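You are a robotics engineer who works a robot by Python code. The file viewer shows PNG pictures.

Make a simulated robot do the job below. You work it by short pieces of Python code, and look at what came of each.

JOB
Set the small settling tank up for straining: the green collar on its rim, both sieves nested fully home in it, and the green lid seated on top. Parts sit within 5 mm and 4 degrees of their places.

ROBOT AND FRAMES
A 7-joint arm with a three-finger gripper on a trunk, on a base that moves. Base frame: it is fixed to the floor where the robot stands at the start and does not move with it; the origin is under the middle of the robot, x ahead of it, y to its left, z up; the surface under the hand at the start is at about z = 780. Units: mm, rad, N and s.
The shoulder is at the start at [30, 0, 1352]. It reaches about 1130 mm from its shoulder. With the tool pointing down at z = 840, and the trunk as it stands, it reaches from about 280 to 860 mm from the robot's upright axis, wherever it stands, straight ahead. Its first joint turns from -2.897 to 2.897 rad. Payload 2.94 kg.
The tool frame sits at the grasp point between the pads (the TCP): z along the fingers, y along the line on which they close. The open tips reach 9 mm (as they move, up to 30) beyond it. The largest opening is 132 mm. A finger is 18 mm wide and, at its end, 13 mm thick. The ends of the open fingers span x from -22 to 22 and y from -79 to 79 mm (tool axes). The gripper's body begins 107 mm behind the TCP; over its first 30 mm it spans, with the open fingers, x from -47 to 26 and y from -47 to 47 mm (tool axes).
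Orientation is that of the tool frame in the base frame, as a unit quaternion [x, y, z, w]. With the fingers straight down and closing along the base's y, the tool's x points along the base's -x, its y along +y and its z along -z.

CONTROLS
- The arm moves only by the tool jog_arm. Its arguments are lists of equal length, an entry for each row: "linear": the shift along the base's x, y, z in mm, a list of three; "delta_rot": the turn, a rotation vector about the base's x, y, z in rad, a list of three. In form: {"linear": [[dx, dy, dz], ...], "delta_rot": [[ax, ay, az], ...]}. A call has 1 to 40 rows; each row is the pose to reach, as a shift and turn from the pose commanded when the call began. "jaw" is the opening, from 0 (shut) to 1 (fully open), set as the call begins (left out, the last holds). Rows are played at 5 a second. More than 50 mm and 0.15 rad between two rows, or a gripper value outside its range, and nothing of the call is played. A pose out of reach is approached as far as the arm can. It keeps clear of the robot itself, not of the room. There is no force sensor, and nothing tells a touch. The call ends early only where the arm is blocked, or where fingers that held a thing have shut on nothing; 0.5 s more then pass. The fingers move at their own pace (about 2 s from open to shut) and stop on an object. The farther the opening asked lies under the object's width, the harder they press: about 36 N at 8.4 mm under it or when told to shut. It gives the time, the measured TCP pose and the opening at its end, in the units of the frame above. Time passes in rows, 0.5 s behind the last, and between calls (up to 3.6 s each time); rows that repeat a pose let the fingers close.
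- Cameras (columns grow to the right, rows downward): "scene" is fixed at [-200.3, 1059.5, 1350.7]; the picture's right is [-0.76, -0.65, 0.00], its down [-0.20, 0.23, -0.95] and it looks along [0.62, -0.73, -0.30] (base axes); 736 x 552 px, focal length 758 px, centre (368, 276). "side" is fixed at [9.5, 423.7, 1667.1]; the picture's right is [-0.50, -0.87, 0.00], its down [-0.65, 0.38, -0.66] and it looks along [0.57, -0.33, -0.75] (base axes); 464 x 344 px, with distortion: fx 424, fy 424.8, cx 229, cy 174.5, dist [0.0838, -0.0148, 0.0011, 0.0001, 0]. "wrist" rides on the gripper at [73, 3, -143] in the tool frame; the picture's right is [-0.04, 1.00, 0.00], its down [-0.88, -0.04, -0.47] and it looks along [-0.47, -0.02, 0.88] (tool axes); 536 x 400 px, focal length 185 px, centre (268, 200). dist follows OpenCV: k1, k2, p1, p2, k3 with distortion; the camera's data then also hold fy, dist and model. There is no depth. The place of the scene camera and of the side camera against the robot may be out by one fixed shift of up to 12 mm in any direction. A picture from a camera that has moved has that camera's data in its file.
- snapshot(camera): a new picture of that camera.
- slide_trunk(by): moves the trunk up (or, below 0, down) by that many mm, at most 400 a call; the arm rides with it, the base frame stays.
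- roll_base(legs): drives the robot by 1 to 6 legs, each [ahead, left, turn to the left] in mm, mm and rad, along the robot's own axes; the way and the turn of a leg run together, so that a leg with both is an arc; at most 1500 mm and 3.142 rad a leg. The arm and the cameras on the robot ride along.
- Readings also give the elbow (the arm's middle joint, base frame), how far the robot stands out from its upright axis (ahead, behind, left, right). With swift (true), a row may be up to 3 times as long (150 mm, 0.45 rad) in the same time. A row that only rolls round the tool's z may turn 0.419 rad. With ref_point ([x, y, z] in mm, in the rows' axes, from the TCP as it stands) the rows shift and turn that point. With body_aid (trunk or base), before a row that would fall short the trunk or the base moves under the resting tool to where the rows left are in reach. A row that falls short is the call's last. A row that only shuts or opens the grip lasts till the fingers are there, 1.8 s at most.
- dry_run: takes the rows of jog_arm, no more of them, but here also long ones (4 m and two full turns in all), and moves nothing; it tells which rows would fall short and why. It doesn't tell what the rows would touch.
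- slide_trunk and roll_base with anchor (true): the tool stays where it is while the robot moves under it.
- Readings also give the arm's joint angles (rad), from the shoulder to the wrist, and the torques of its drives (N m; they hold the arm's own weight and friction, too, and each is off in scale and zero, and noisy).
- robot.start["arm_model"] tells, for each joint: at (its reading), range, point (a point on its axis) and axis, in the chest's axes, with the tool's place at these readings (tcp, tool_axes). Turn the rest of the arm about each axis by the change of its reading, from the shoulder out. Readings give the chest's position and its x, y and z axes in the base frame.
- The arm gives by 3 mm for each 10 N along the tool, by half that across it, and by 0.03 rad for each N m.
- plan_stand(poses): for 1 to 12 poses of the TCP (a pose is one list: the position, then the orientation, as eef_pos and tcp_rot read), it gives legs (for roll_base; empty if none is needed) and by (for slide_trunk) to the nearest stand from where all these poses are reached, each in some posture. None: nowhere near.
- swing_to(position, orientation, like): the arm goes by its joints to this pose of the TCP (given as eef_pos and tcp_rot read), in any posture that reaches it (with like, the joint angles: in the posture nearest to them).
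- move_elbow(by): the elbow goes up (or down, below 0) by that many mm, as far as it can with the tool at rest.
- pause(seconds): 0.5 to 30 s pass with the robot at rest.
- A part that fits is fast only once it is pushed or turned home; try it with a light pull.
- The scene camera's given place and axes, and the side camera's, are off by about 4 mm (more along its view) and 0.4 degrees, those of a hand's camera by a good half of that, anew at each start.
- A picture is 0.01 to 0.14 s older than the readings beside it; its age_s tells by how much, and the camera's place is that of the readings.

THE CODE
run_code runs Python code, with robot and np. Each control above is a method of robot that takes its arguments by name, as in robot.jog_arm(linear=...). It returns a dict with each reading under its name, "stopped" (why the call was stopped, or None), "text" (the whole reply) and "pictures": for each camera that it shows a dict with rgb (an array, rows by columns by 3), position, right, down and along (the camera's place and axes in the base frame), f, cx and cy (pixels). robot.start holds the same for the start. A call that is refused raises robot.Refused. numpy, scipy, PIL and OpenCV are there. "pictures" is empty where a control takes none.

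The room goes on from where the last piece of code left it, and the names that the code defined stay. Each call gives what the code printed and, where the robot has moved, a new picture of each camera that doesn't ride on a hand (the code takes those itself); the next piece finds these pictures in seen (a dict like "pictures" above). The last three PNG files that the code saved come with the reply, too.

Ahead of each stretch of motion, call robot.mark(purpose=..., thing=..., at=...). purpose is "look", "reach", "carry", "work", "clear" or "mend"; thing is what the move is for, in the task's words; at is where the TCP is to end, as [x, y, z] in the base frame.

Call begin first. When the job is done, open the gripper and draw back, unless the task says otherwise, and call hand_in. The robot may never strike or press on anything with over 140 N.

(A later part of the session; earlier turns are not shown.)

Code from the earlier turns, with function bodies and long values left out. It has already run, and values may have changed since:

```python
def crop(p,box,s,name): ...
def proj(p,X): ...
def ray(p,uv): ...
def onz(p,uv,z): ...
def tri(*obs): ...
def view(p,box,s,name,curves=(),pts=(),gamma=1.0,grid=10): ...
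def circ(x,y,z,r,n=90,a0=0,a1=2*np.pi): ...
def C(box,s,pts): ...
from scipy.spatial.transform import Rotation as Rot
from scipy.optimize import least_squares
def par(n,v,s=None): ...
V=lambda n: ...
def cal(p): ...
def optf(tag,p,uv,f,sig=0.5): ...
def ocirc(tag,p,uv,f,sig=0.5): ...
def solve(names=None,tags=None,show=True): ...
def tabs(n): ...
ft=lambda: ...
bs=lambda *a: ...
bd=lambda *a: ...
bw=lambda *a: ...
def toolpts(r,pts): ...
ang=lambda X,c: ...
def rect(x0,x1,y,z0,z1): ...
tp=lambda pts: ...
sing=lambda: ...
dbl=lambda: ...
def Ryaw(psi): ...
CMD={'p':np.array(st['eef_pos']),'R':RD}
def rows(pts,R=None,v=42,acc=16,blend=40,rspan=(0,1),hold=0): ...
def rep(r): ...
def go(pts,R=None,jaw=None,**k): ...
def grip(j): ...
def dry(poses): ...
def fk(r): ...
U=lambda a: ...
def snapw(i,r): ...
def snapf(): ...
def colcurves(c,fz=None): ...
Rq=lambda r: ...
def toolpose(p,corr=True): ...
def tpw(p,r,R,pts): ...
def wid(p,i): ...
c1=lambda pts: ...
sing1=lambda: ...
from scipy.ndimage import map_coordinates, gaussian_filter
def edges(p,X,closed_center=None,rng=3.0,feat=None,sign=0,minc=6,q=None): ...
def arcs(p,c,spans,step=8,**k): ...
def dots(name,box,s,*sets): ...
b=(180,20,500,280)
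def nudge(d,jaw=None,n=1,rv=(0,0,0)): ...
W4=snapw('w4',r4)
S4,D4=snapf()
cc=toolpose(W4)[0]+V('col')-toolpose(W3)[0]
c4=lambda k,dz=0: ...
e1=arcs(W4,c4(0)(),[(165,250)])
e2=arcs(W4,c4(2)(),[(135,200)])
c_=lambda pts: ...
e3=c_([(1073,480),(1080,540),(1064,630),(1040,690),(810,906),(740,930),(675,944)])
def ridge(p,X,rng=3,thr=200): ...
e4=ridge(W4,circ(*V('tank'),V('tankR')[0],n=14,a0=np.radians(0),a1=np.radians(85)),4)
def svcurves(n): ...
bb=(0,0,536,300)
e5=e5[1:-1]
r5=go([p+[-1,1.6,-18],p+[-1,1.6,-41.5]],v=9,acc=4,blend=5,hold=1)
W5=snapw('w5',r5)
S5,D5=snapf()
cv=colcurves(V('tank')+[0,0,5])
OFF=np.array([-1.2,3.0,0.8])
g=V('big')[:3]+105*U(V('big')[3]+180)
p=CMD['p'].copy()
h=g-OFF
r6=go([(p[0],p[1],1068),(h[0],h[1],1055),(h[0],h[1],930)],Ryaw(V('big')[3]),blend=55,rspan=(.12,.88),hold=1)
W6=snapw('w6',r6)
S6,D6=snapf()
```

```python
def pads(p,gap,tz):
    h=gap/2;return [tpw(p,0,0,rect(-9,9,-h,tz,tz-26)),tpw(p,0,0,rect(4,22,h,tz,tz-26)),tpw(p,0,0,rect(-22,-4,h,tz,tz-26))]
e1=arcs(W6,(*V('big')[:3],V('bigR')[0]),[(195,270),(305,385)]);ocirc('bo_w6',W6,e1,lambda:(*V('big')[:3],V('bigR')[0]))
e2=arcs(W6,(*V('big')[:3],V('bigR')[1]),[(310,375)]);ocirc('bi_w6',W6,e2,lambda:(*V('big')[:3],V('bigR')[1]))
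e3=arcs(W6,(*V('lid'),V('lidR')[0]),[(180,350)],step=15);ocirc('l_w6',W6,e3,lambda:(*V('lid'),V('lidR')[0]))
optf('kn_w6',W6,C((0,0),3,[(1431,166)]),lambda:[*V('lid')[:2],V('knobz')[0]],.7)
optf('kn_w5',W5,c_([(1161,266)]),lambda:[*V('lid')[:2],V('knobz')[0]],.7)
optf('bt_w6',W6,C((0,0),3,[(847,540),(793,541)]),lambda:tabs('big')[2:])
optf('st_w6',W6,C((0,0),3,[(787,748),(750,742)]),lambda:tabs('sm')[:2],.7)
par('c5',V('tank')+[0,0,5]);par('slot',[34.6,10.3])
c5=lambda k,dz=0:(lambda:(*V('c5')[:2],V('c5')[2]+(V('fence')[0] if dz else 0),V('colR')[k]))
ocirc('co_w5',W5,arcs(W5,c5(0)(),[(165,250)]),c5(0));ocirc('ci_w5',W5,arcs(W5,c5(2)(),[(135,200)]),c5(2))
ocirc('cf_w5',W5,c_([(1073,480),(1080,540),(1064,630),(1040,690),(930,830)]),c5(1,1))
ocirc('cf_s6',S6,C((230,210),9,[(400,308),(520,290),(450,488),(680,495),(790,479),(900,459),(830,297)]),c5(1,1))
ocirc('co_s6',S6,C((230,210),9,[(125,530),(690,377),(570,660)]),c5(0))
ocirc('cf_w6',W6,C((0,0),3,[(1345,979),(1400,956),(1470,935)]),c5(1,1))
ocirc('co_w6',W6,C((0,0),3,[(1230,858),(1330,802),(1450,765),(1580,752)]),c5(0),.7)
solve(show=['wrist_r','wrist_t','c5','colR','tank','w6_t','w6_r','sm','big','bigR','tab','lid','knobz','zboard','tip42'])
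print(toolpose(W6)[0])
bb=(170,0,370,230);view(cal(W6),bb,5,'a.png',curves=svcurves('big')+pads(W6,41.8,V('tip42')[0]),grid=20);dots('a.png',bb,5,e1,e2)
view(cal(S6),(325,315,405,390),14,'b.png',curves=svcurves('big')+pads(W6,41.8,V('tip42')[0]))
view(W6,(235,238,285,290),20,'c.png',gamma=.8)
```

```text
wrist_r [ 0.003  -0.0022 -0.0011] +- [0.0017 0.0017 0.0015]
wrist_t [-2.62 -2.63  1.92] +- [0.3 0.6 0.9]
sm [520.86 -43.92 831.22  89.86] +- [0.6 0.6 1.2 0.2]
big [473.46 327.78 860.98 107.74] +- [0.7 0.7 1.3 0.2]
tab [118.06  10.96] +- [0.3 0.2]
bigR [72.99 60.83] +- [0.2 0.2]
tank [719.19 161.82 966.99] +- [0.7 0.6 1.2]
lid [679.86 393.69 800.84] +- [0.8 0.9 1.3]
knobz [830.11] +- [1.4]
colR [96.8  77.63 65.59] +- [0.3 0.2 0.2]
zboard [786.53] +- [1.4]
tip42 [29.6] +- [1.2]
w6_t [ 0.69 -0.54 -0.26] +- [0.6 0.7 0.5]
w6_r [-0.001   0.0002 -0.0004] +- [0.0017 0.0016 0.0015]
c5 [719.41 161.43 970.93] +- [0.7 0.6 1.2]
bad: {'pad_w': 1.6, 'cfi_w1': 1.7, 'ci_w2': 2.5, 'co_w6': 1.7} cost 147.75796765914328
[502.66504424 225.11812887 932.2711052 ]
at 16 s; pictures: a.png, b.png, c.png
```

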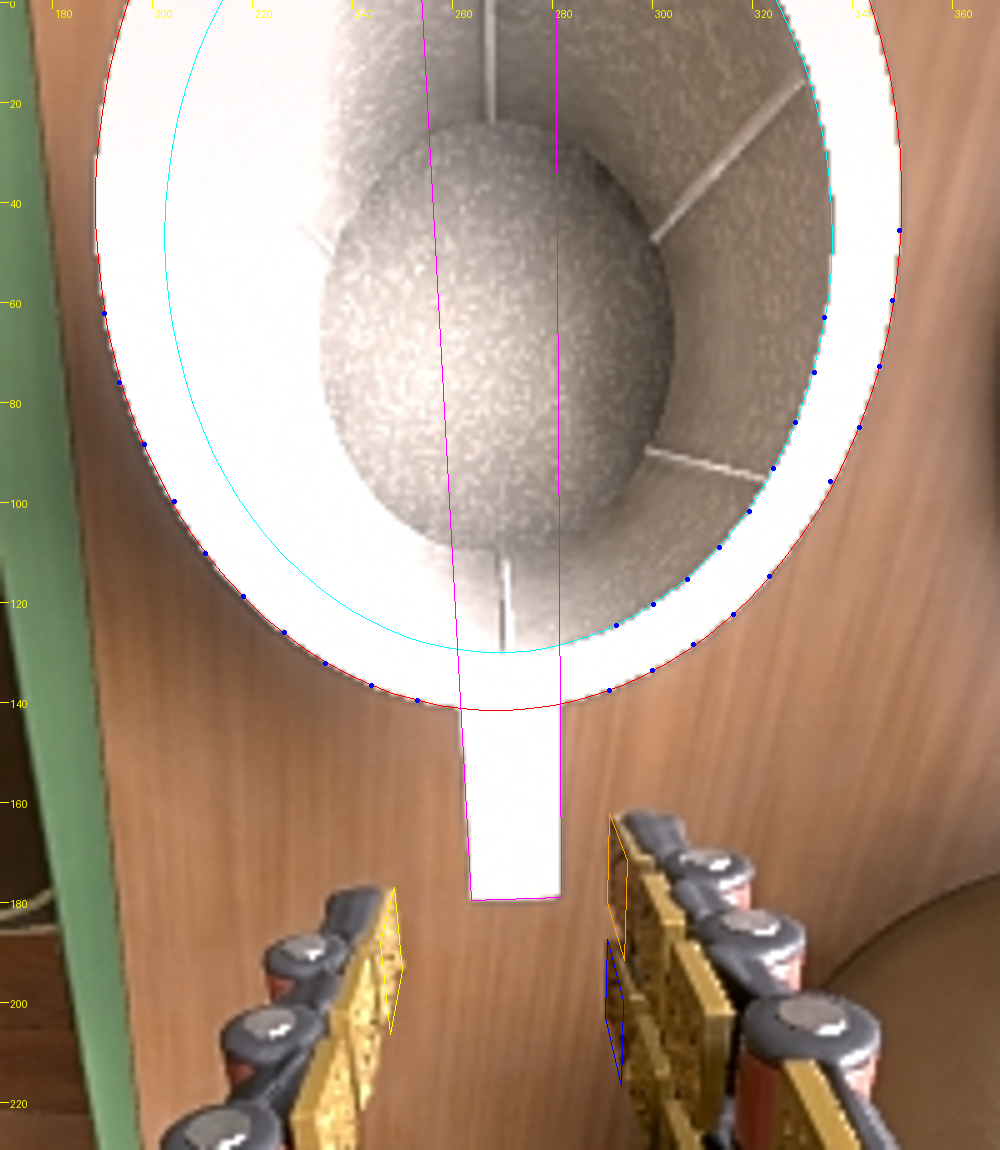

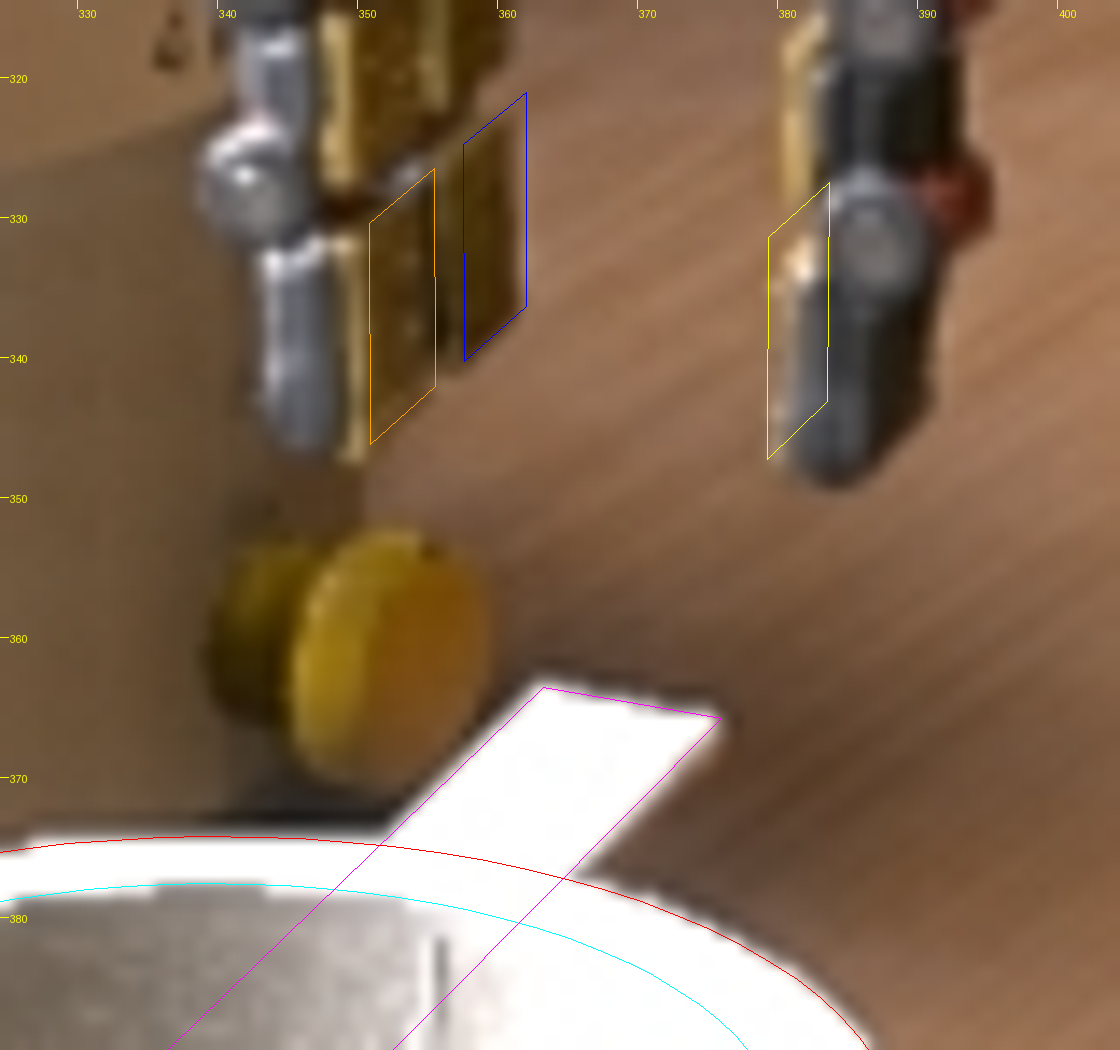

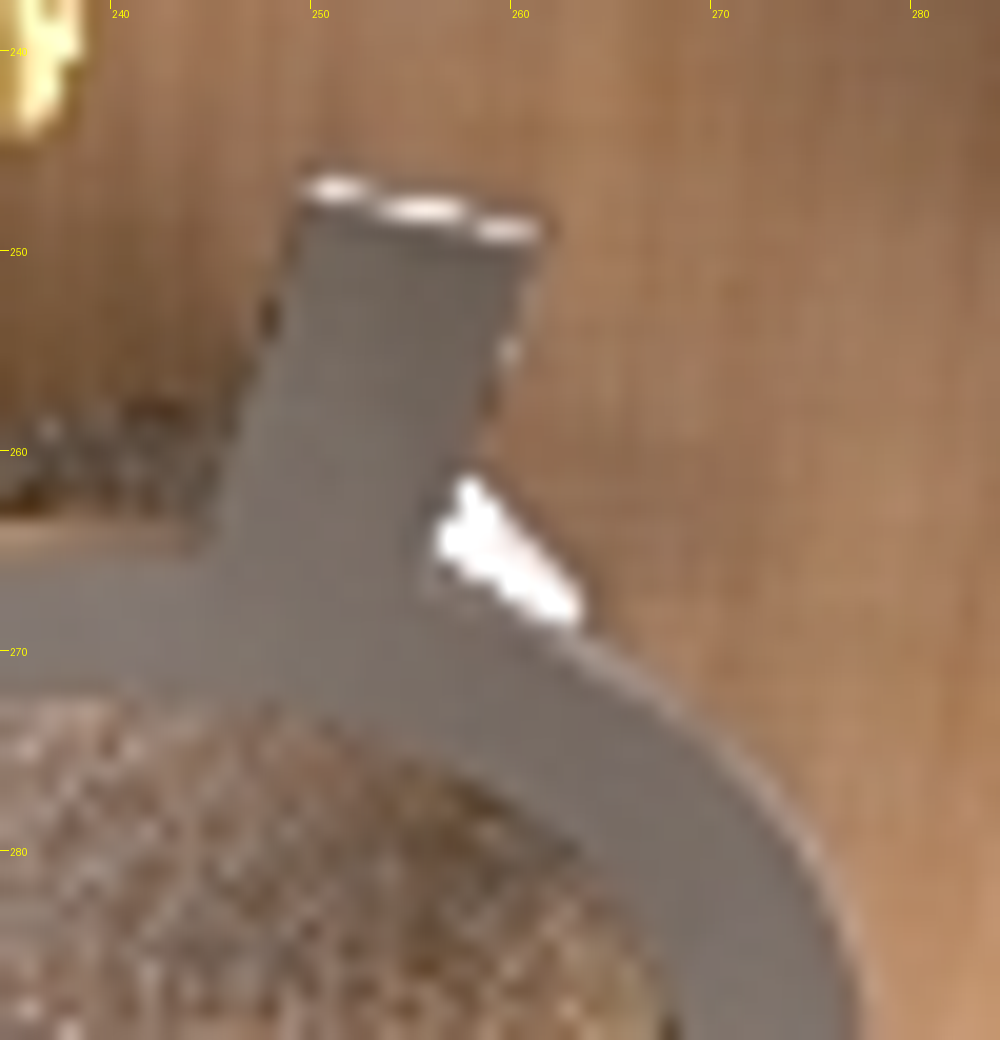

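```python
optf('pad6_s',S6,C((325,315),14,[(365,462),(510,320)]),lambda:tpw(W6,0,0,[(22,20.9,V('tip42')[0]),(-22,20.9,V('tip42')[0])]))
p=CMD['p'].copy()
r7=go([p+[2.6,2.4,-48]],v=16,acc=7,hold=1)
W7=snapw('w7',r7);S7,D7=snapf();print(toolpose(W7)[0])
e1=arcs(W7,(*V('big')[:3],V('bigR')[0]),[(195,270),(305,385)]);ocirc('bo_w7',W7,e1,lambda:(*V('big')[:3],V('bigR')[0]))
e2=arcs(W7,(*V('big')[:3],V('bigR')[1]),[(310,375)]);ocirc('bi_w7',W7,e2,lambda:(*V('big')[:3],V('bigR')[1]))
solve(show=['wrist_r','wrist_t','c5','w7_t','w7_r','sm','big','bigR','tab','tip42'])
t,R=toolpose(W7);print(t,R.T@(V('big')[:3]-t))
bb=(150,0,390,240);view(cal(W7),bb,5,'a.png',curves=svcurves('big')+pads(W7,41.8,V('tip42')[0]),grid=20);dots('a.png',bb,5,e1,e2)
view(cal(S7),(325,330,405,400),14,'b.png',curves=svcurves('big')+pads(W7,41.8,V('tip42')[0]))
```

```text
t 17.7 stopped None pos [508.5, 227.1, 884.3] cmd [510.  226.6 882. ] rot [0.589, 0.808, 0.001, 0.001] gap 41.6 
 q [-0.461, 0.679, 0.66, 1.51, -0.024, 0.288, 1.745] tau [-0.7, -31.38, -18.12, -4.55, -0.11, -0.39, 0.18] chest [7.5, -7.4, 1351.6]
fk [503.5 236.1 884.2] rot err fk [-0.0069 -0.0071  0.002 ]
[[-0.0413, 0.9992, 0.0026], [-0.8839, -0.0354, -0.4664], [-0.466, -0.0216, 0.8845]] [  73.4    3.8 -144.2]
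[507.95406759 229.04445629 884.43457828]
wrist_r [ 0.0029 -0.0019 -0.0008] +- [0.0017 0.0017 0.0014]
wrist_t [-2.72 -2.69  1.83] +- [0.3 0.6 0.9]
sm [520.78 -43.74 831.3   89.82] +- [0.5 0.6 1.2 0.2]
big [473.51 328.04 861.22 107.74] +- [0.6 0.6 1.2 0.2]
tab [118.05  10.95] +- [0.3 0.2]
bigR [72.85 60.93] +- [0.2 0.2]
tip42 [30.29] +- [1.1]
c5 [719.31 161.56 970.95] +- [0.7 0.6 1.1]
w7_t [-0.02 -0.57 -0.04] +- [0.5 0.6 0.5]
w7_r [-0.0007 -0.0002  0.    ] +- [0.0019 0.0019 0.002 ]
bad: {'pad_w': 1.7, 'cfi_w1': 1.7, 'ci_w2': 2.5, 'co_w6': 1.7, 'pad6_s': 1.3} cost 156.03604034358997
[507.97215922 228.3755905  884.45086311] [105.39810193  -2.15835136  23.38841661]
at 18 s; pictures: scene, side, a.png, b.png
```

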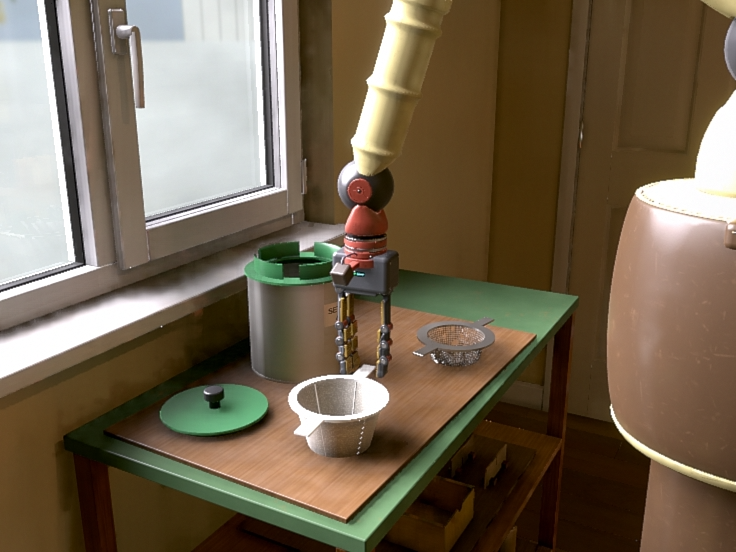

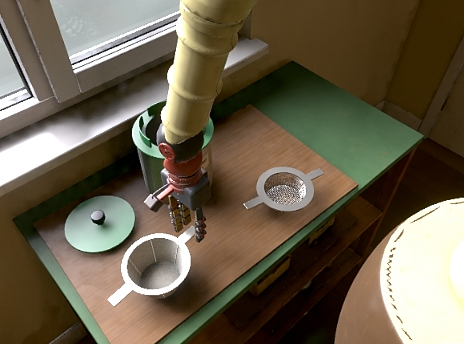

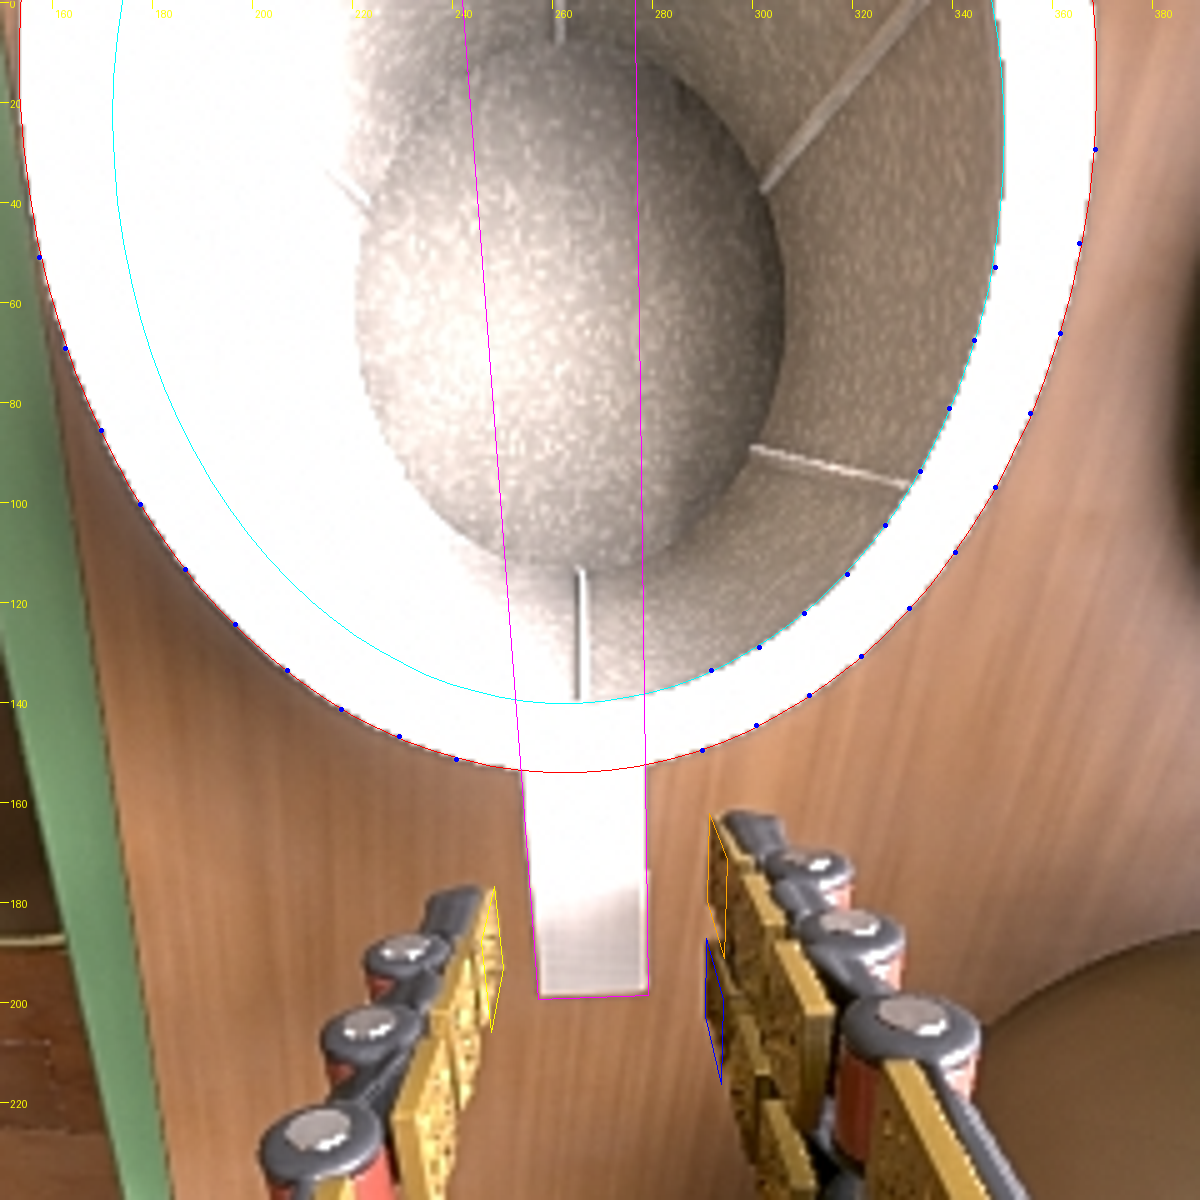

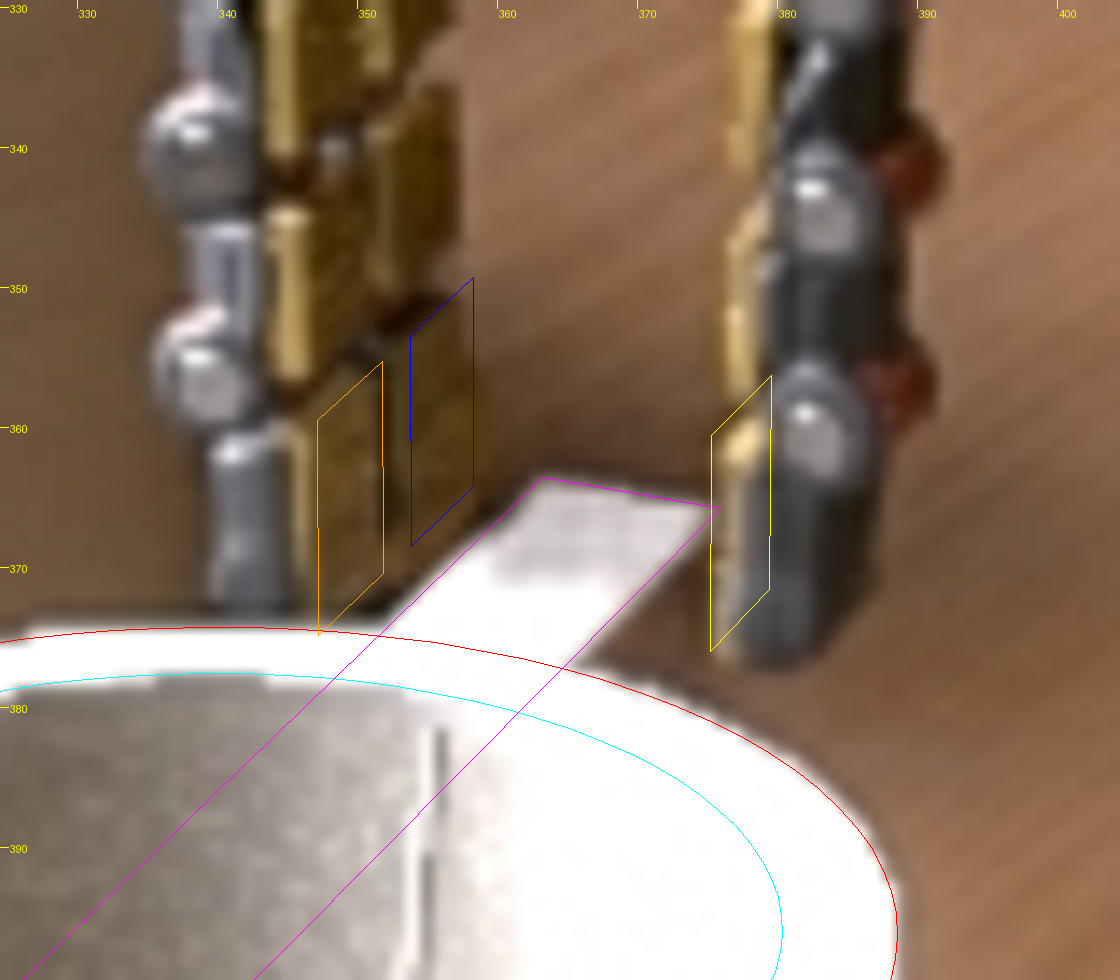

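```python
r8=nudge([-2.0,-0.6,0],jaw=0.0,n=5)
W8=snapw('w8',r8);S8,D8=snapf();print(toolpose(W8)[0])
view(cal(W8),bb,5,'a.png',curves=svcurves('big')+pads(W8,r8['finger_gap'],29.3),grid=20)
view(cal(S8),(325,330,405,400),14,'b.png')
```

```text
t 18.8 stopped None pos [506.8, 227.2, 883.3] cmd [508. 226. 882.] rot [0.589, 0.808, 0.002, -0.001] gap 22.2 
 q [-0.459, 0.677, 0.663, 1.513, -0.012, 0.281, 1.731] tau [-0.93, -30.38, -18.77, -4.23, -0.15, -0.27, 0.22] chest [7.5, -7.5, 1351.6]
fk [502.6 235.4 883.7] rot err fk [-0.0025 -0.0081  0.0026]
[[-0.044, 0.9991, 0.005], [-0.8826, -0.0365, -0.4688], [-0.4682, -0.025, 0.8833]] [  71.6    1.9 -144.2]
[504.6346313  226.2943876  883.64292457]
at 19 s; pictures: scene, side, a.png, b.png
```

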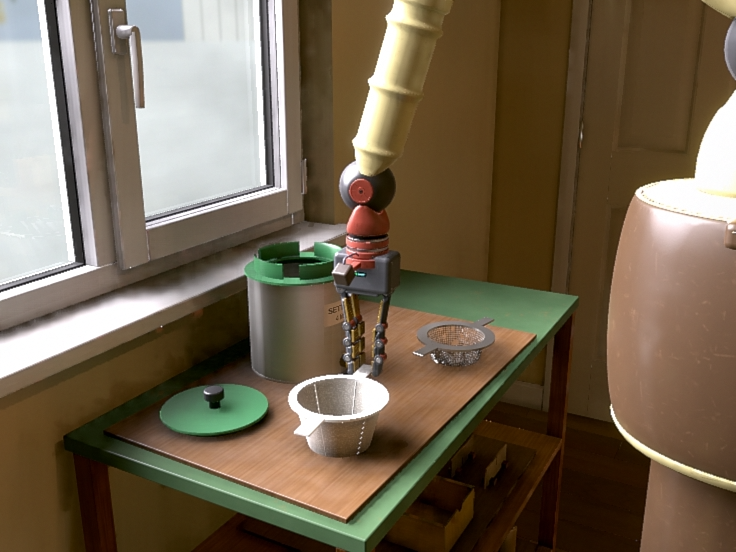

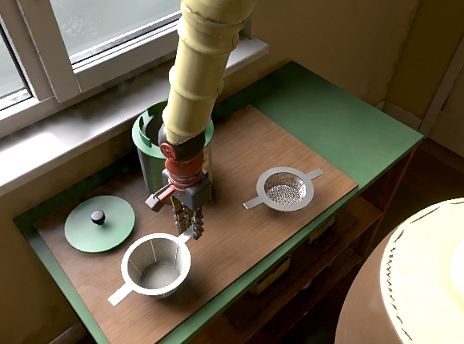

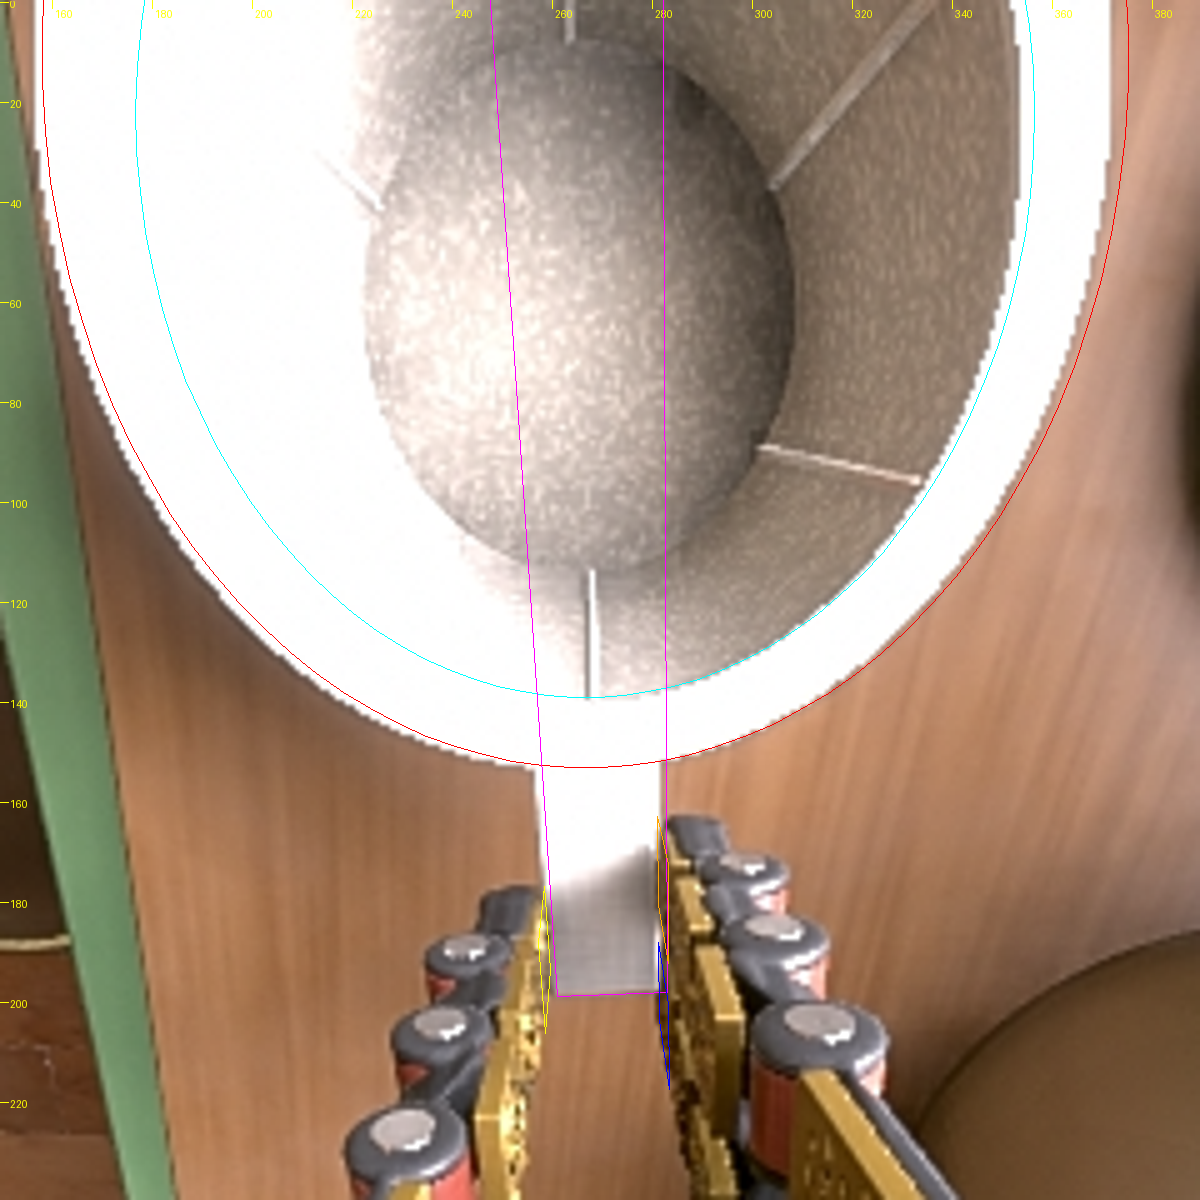

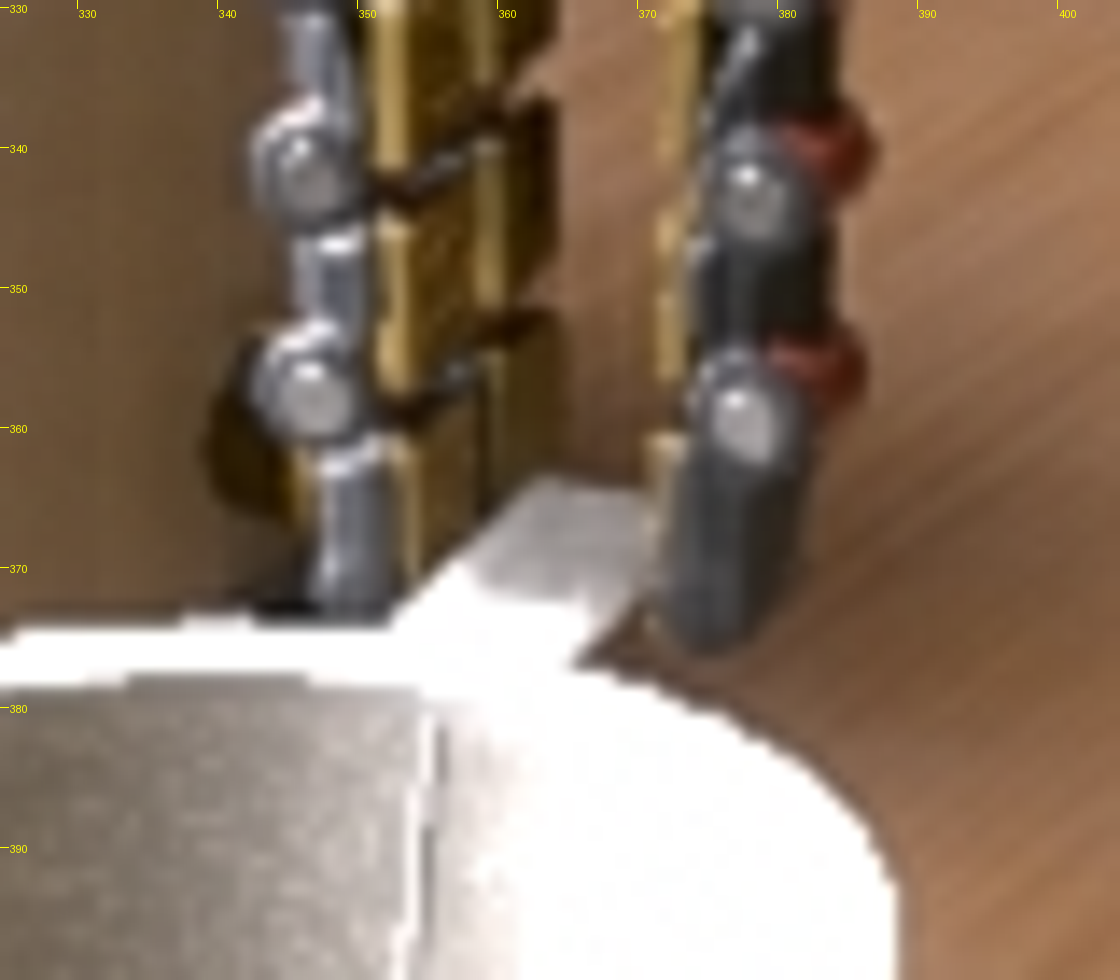

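```python
gb=V('c5')+105.3*U(304.6)
robot.mark(purpose='carry',thing='deep fine sieve',at=[float(gb[0]),float(gb[1]),1001])
p=CMD['p'].copy()
r9=go([p+[0,0,25]],v=16,acc=7)
W9=snapw('w9',r9);S9,D9=snapf();print(toolpose(W9)[0])
def heldfit(p,n,x0,spans_o=((95,165),(195,265)),spans_i=((95,160),),extra=()):
    """fit sieve pose in tool frame: centre + tilt; angles are in the tool frame"""
    t,R=toolpose(p);q=cal(p);x=np.array(x0,float);Ro,Ri=V(n+'R')
    def ring(x,r,a): return t+(x[:3]+Rot.from_rotvec([x[3],x[4],0]).apply(np.c_[r*np.cos(a),r*np.sin(a),0*a]))@R.T
    for rng in (6,3):
        E=[]
        for r,sp in((Ro,spans_o),(Ri,spans_i)):
            for a0,a1 in sp: E.append((r,edges(p,ring(x,r,np.radians(np.arange(a0,a1,4.))),t+R@x[:3],rng=rng)))
        def f(x):
            o=[]
            for r,e in E:
                u=proj(q,ring(x,r,np.linspace(.8,2*np.pi-.8,1500)));k=np.argmin(((e[:,None]-u[None,:-1])**2).sum(2),1);tt=u[k+1]-u[k];tt/=np.linalg.norm(tt,axis=1)[:,None];d=e-u[k];o+=list(d[:,0]*tt[:,1]-d[:,1]*tt[:,0])
            return np.r_[o,x[3]/.02,x[4]/.1]
        r_=least_squares(f,x,loss='soft_l1',f_scale=.5,x_scale=[1,1,1,.01,.01]);x=r_.x
    print('held',x[:3].round(1),'tilt deg',np.degrees(x[3:]).round(2),'rms',np.sqrt(np.mean(r_.fun**2)).round(2),'world',(t+R@x[:3]).round(1));return x
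h8=heldfit(W8,'big',[105.4,0,23,0,0]);h9=heldfit(W9,'big',h8)
view(cal(W9),bb,5,'a.png',grid=20)
view(cal(S9),(280,320,400,470),8,'b.png')
```

```text
t 19.9 stopped None pos [507.3, 228.6, 908.4] cmd [508. 226. 907.] rot [0.589, 0.808, 0.003, 0.0] gap 22.2 
 q [-0.461, 0.628, 0.653, 1.545, -0.014, 0.309, 1.733] tau [0.25, -29.49, -18.64, -4.59, -0.15, -0.27, 0.1] chest [7.4, -7.5, 1351.6]
fk [502.5 236.3 908.1] rot err fk [-0.0038 -0.0078  0.0044]
[[-0.0453, 0.9989, 0.0044], [-0.8831, -0.0379, -0.4678], [-0.4672, -0.0251, 0.8839]] [  72.6    3.1 -144. ]
[505.84881482 229.19378853 908.42688473]
held [105.1  -0.2  23.2] tilt deg [0.27 1.02] rms 0.21 world [472.3 326.4 860.8]
held [ 1.051e+02 -1.000e-01  2.310e+01] tilt deg [0.29 1.5 ] rms 0.22 world [473.6 329.3 885.8]
at 20 s; pictures: scene, side, a.png, b.png
```

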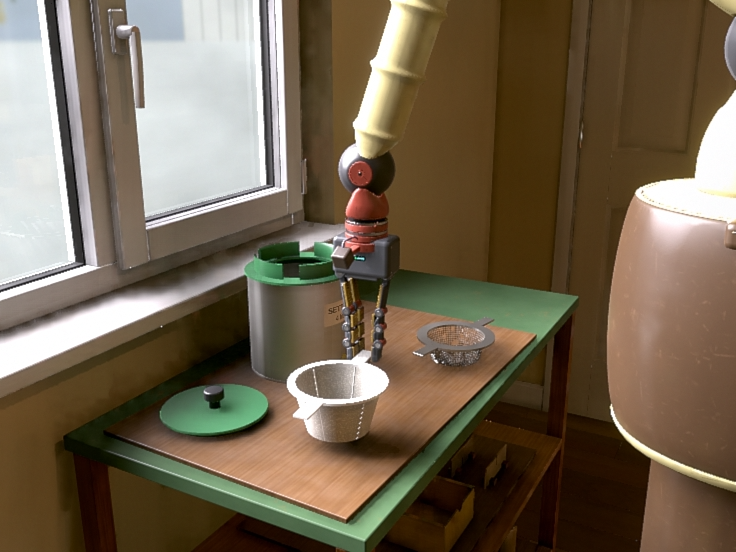

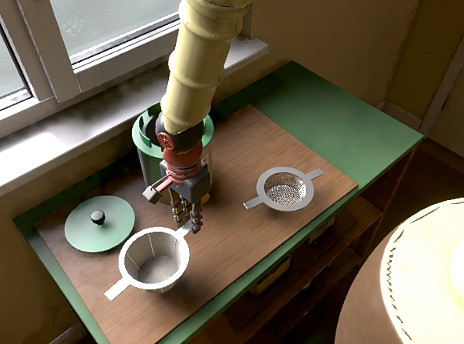

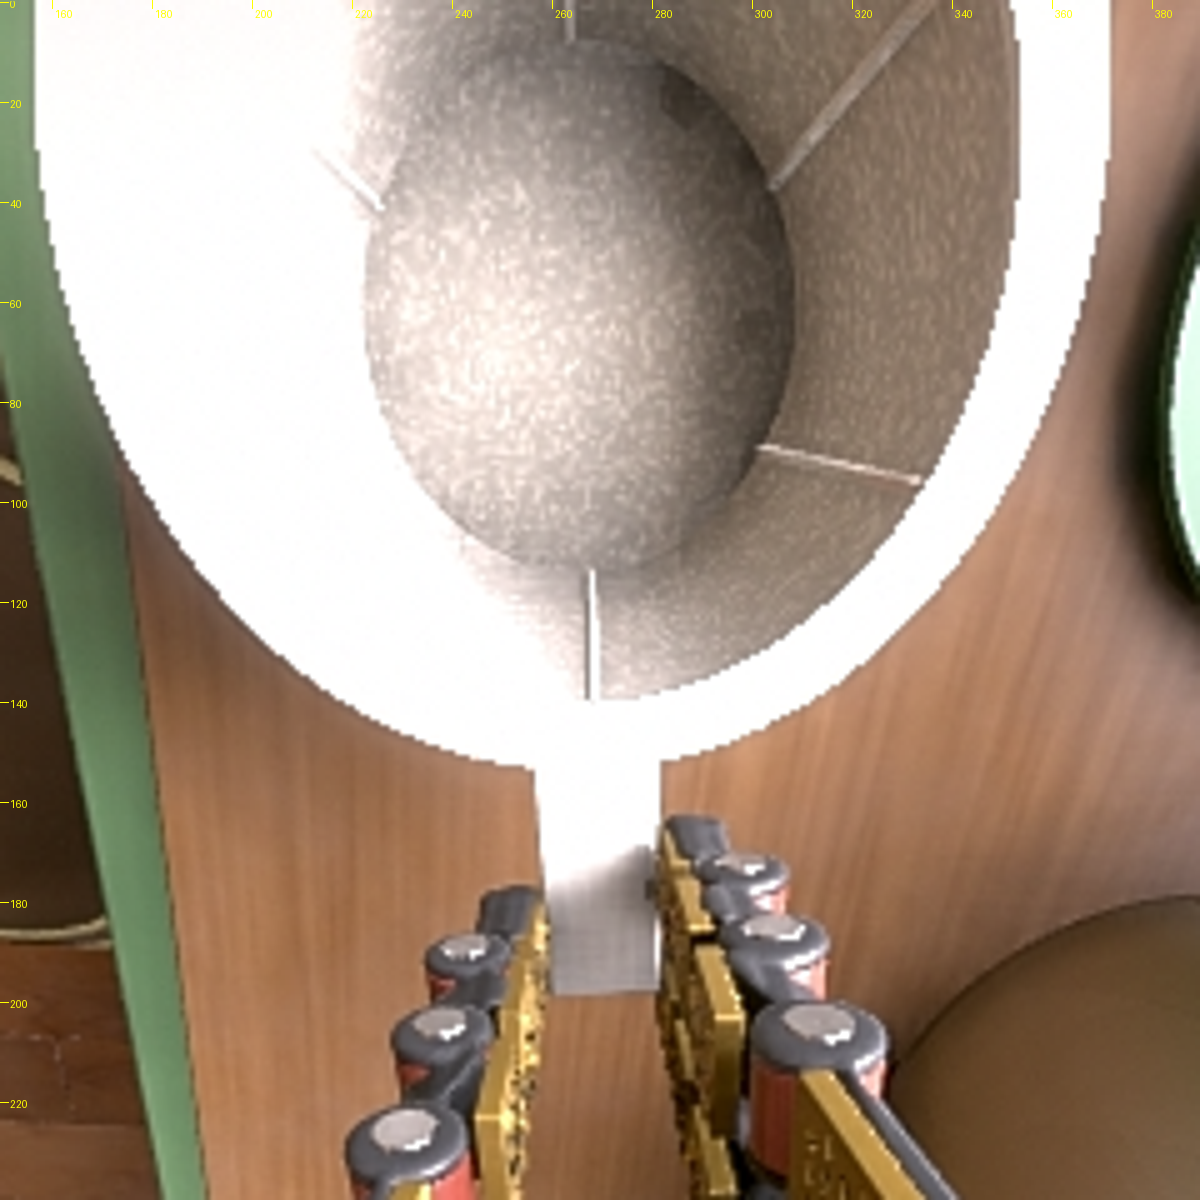

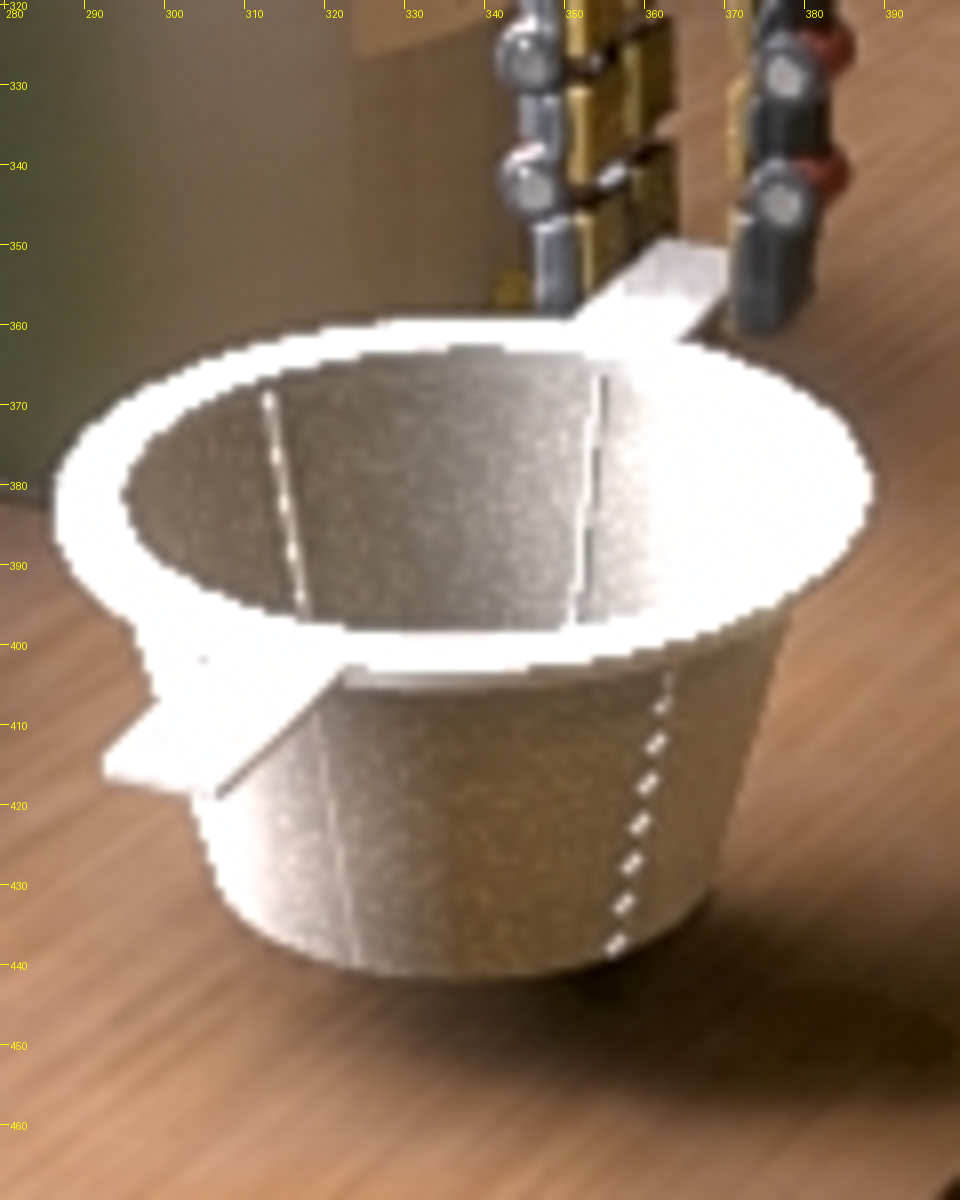

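```python
c=V('c5');zt=c[2]+V('fence')[0]
print(ang(onz(cal(W5),c_([(1072,468),(922,838),(1005,355),(512,382),(402,497)]),zt),c))
print(ang(onz(cal(W5),c_([(958,463),(858,775),(770,838)]),c[2]),c))
print(ang(onz(cal(S6),C((230,210),9,[(472,488),(621,496),(758,287),(622,284)]),zt),c))
OFF=np.array([-1.3,2.8,1.2]);psi=124.8
gb=V('c5')+105.1*U(psi+180)-OFF;p=CMD['p'].copy()
r10=go([(p[0],p[1],1135),(gb[0],gb[1],1135),(gb[0],gb[1],1038)],Ryaw(psi),blend=55,v=36,acc=11,rspan=(.2,.8),hold=1)
W10=snapw('w10',r10);S10,D10=snapf();print(toolpose(W10)[0])
h10=heldfit(W10,'big',h8)
bb=(90,0,440,240);view(cal(W10),bb,4,'a.png',grid=20,curves=colcurves(V('c5')))
view(cal(S10),(230,200,370,300),9,'b.png',gamma=.8)
view(cal(D10),(115,70,225,170),10,'c.png',gamma=.8)
```

```text
(array([ 114.1,   44.6,  135.4, -155.4, -134.6]), array([78.1, 78. , 78.3, 78.4, 79.1]))
(array([113.2,  45.6,  23.8]), array([74.4, 75.7, 76.6]))
(array([113.6, 135.5, -65.6, -44.9]), array([73.7, 75.9, 78.7, 78.2]))
t 24.4 stopped None pos [777.3, 72.1, 1037.7] cmd [ 780.6   72.5 1038. ] rot [0.464, 0.886, -0.001, 0.0] gap 22.2 
 q [-0.112, 0.88, 0.323, 1.044, -0.012, 0.892, 1.086] tau [-0.68, -40.79, -24.41, -10.08, 0.05, -0.35, 0.14] chest [10.5, -9.2, 1351.2]
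fk [ 773.    82.8 1039.8] rot err fk [-0.0105 -0.0021 -0.0028]
[[-0.0426, 0.9992, -0.0008], [-0.8843, -0.0382, -0.4652], [-0.4648, -0.0192, 0.8852]] [  73.5    3.7 -144.3]
[ 776.3448271    74.18806159 1037.73637931]
held [104.9  -0.   23.1] tilt deg [0.41 2.15] rms 0.2 world [ 716.5  160.4 1014.9]
at 24 s; pictures: scene, side, a.png, b.png, c.png
```

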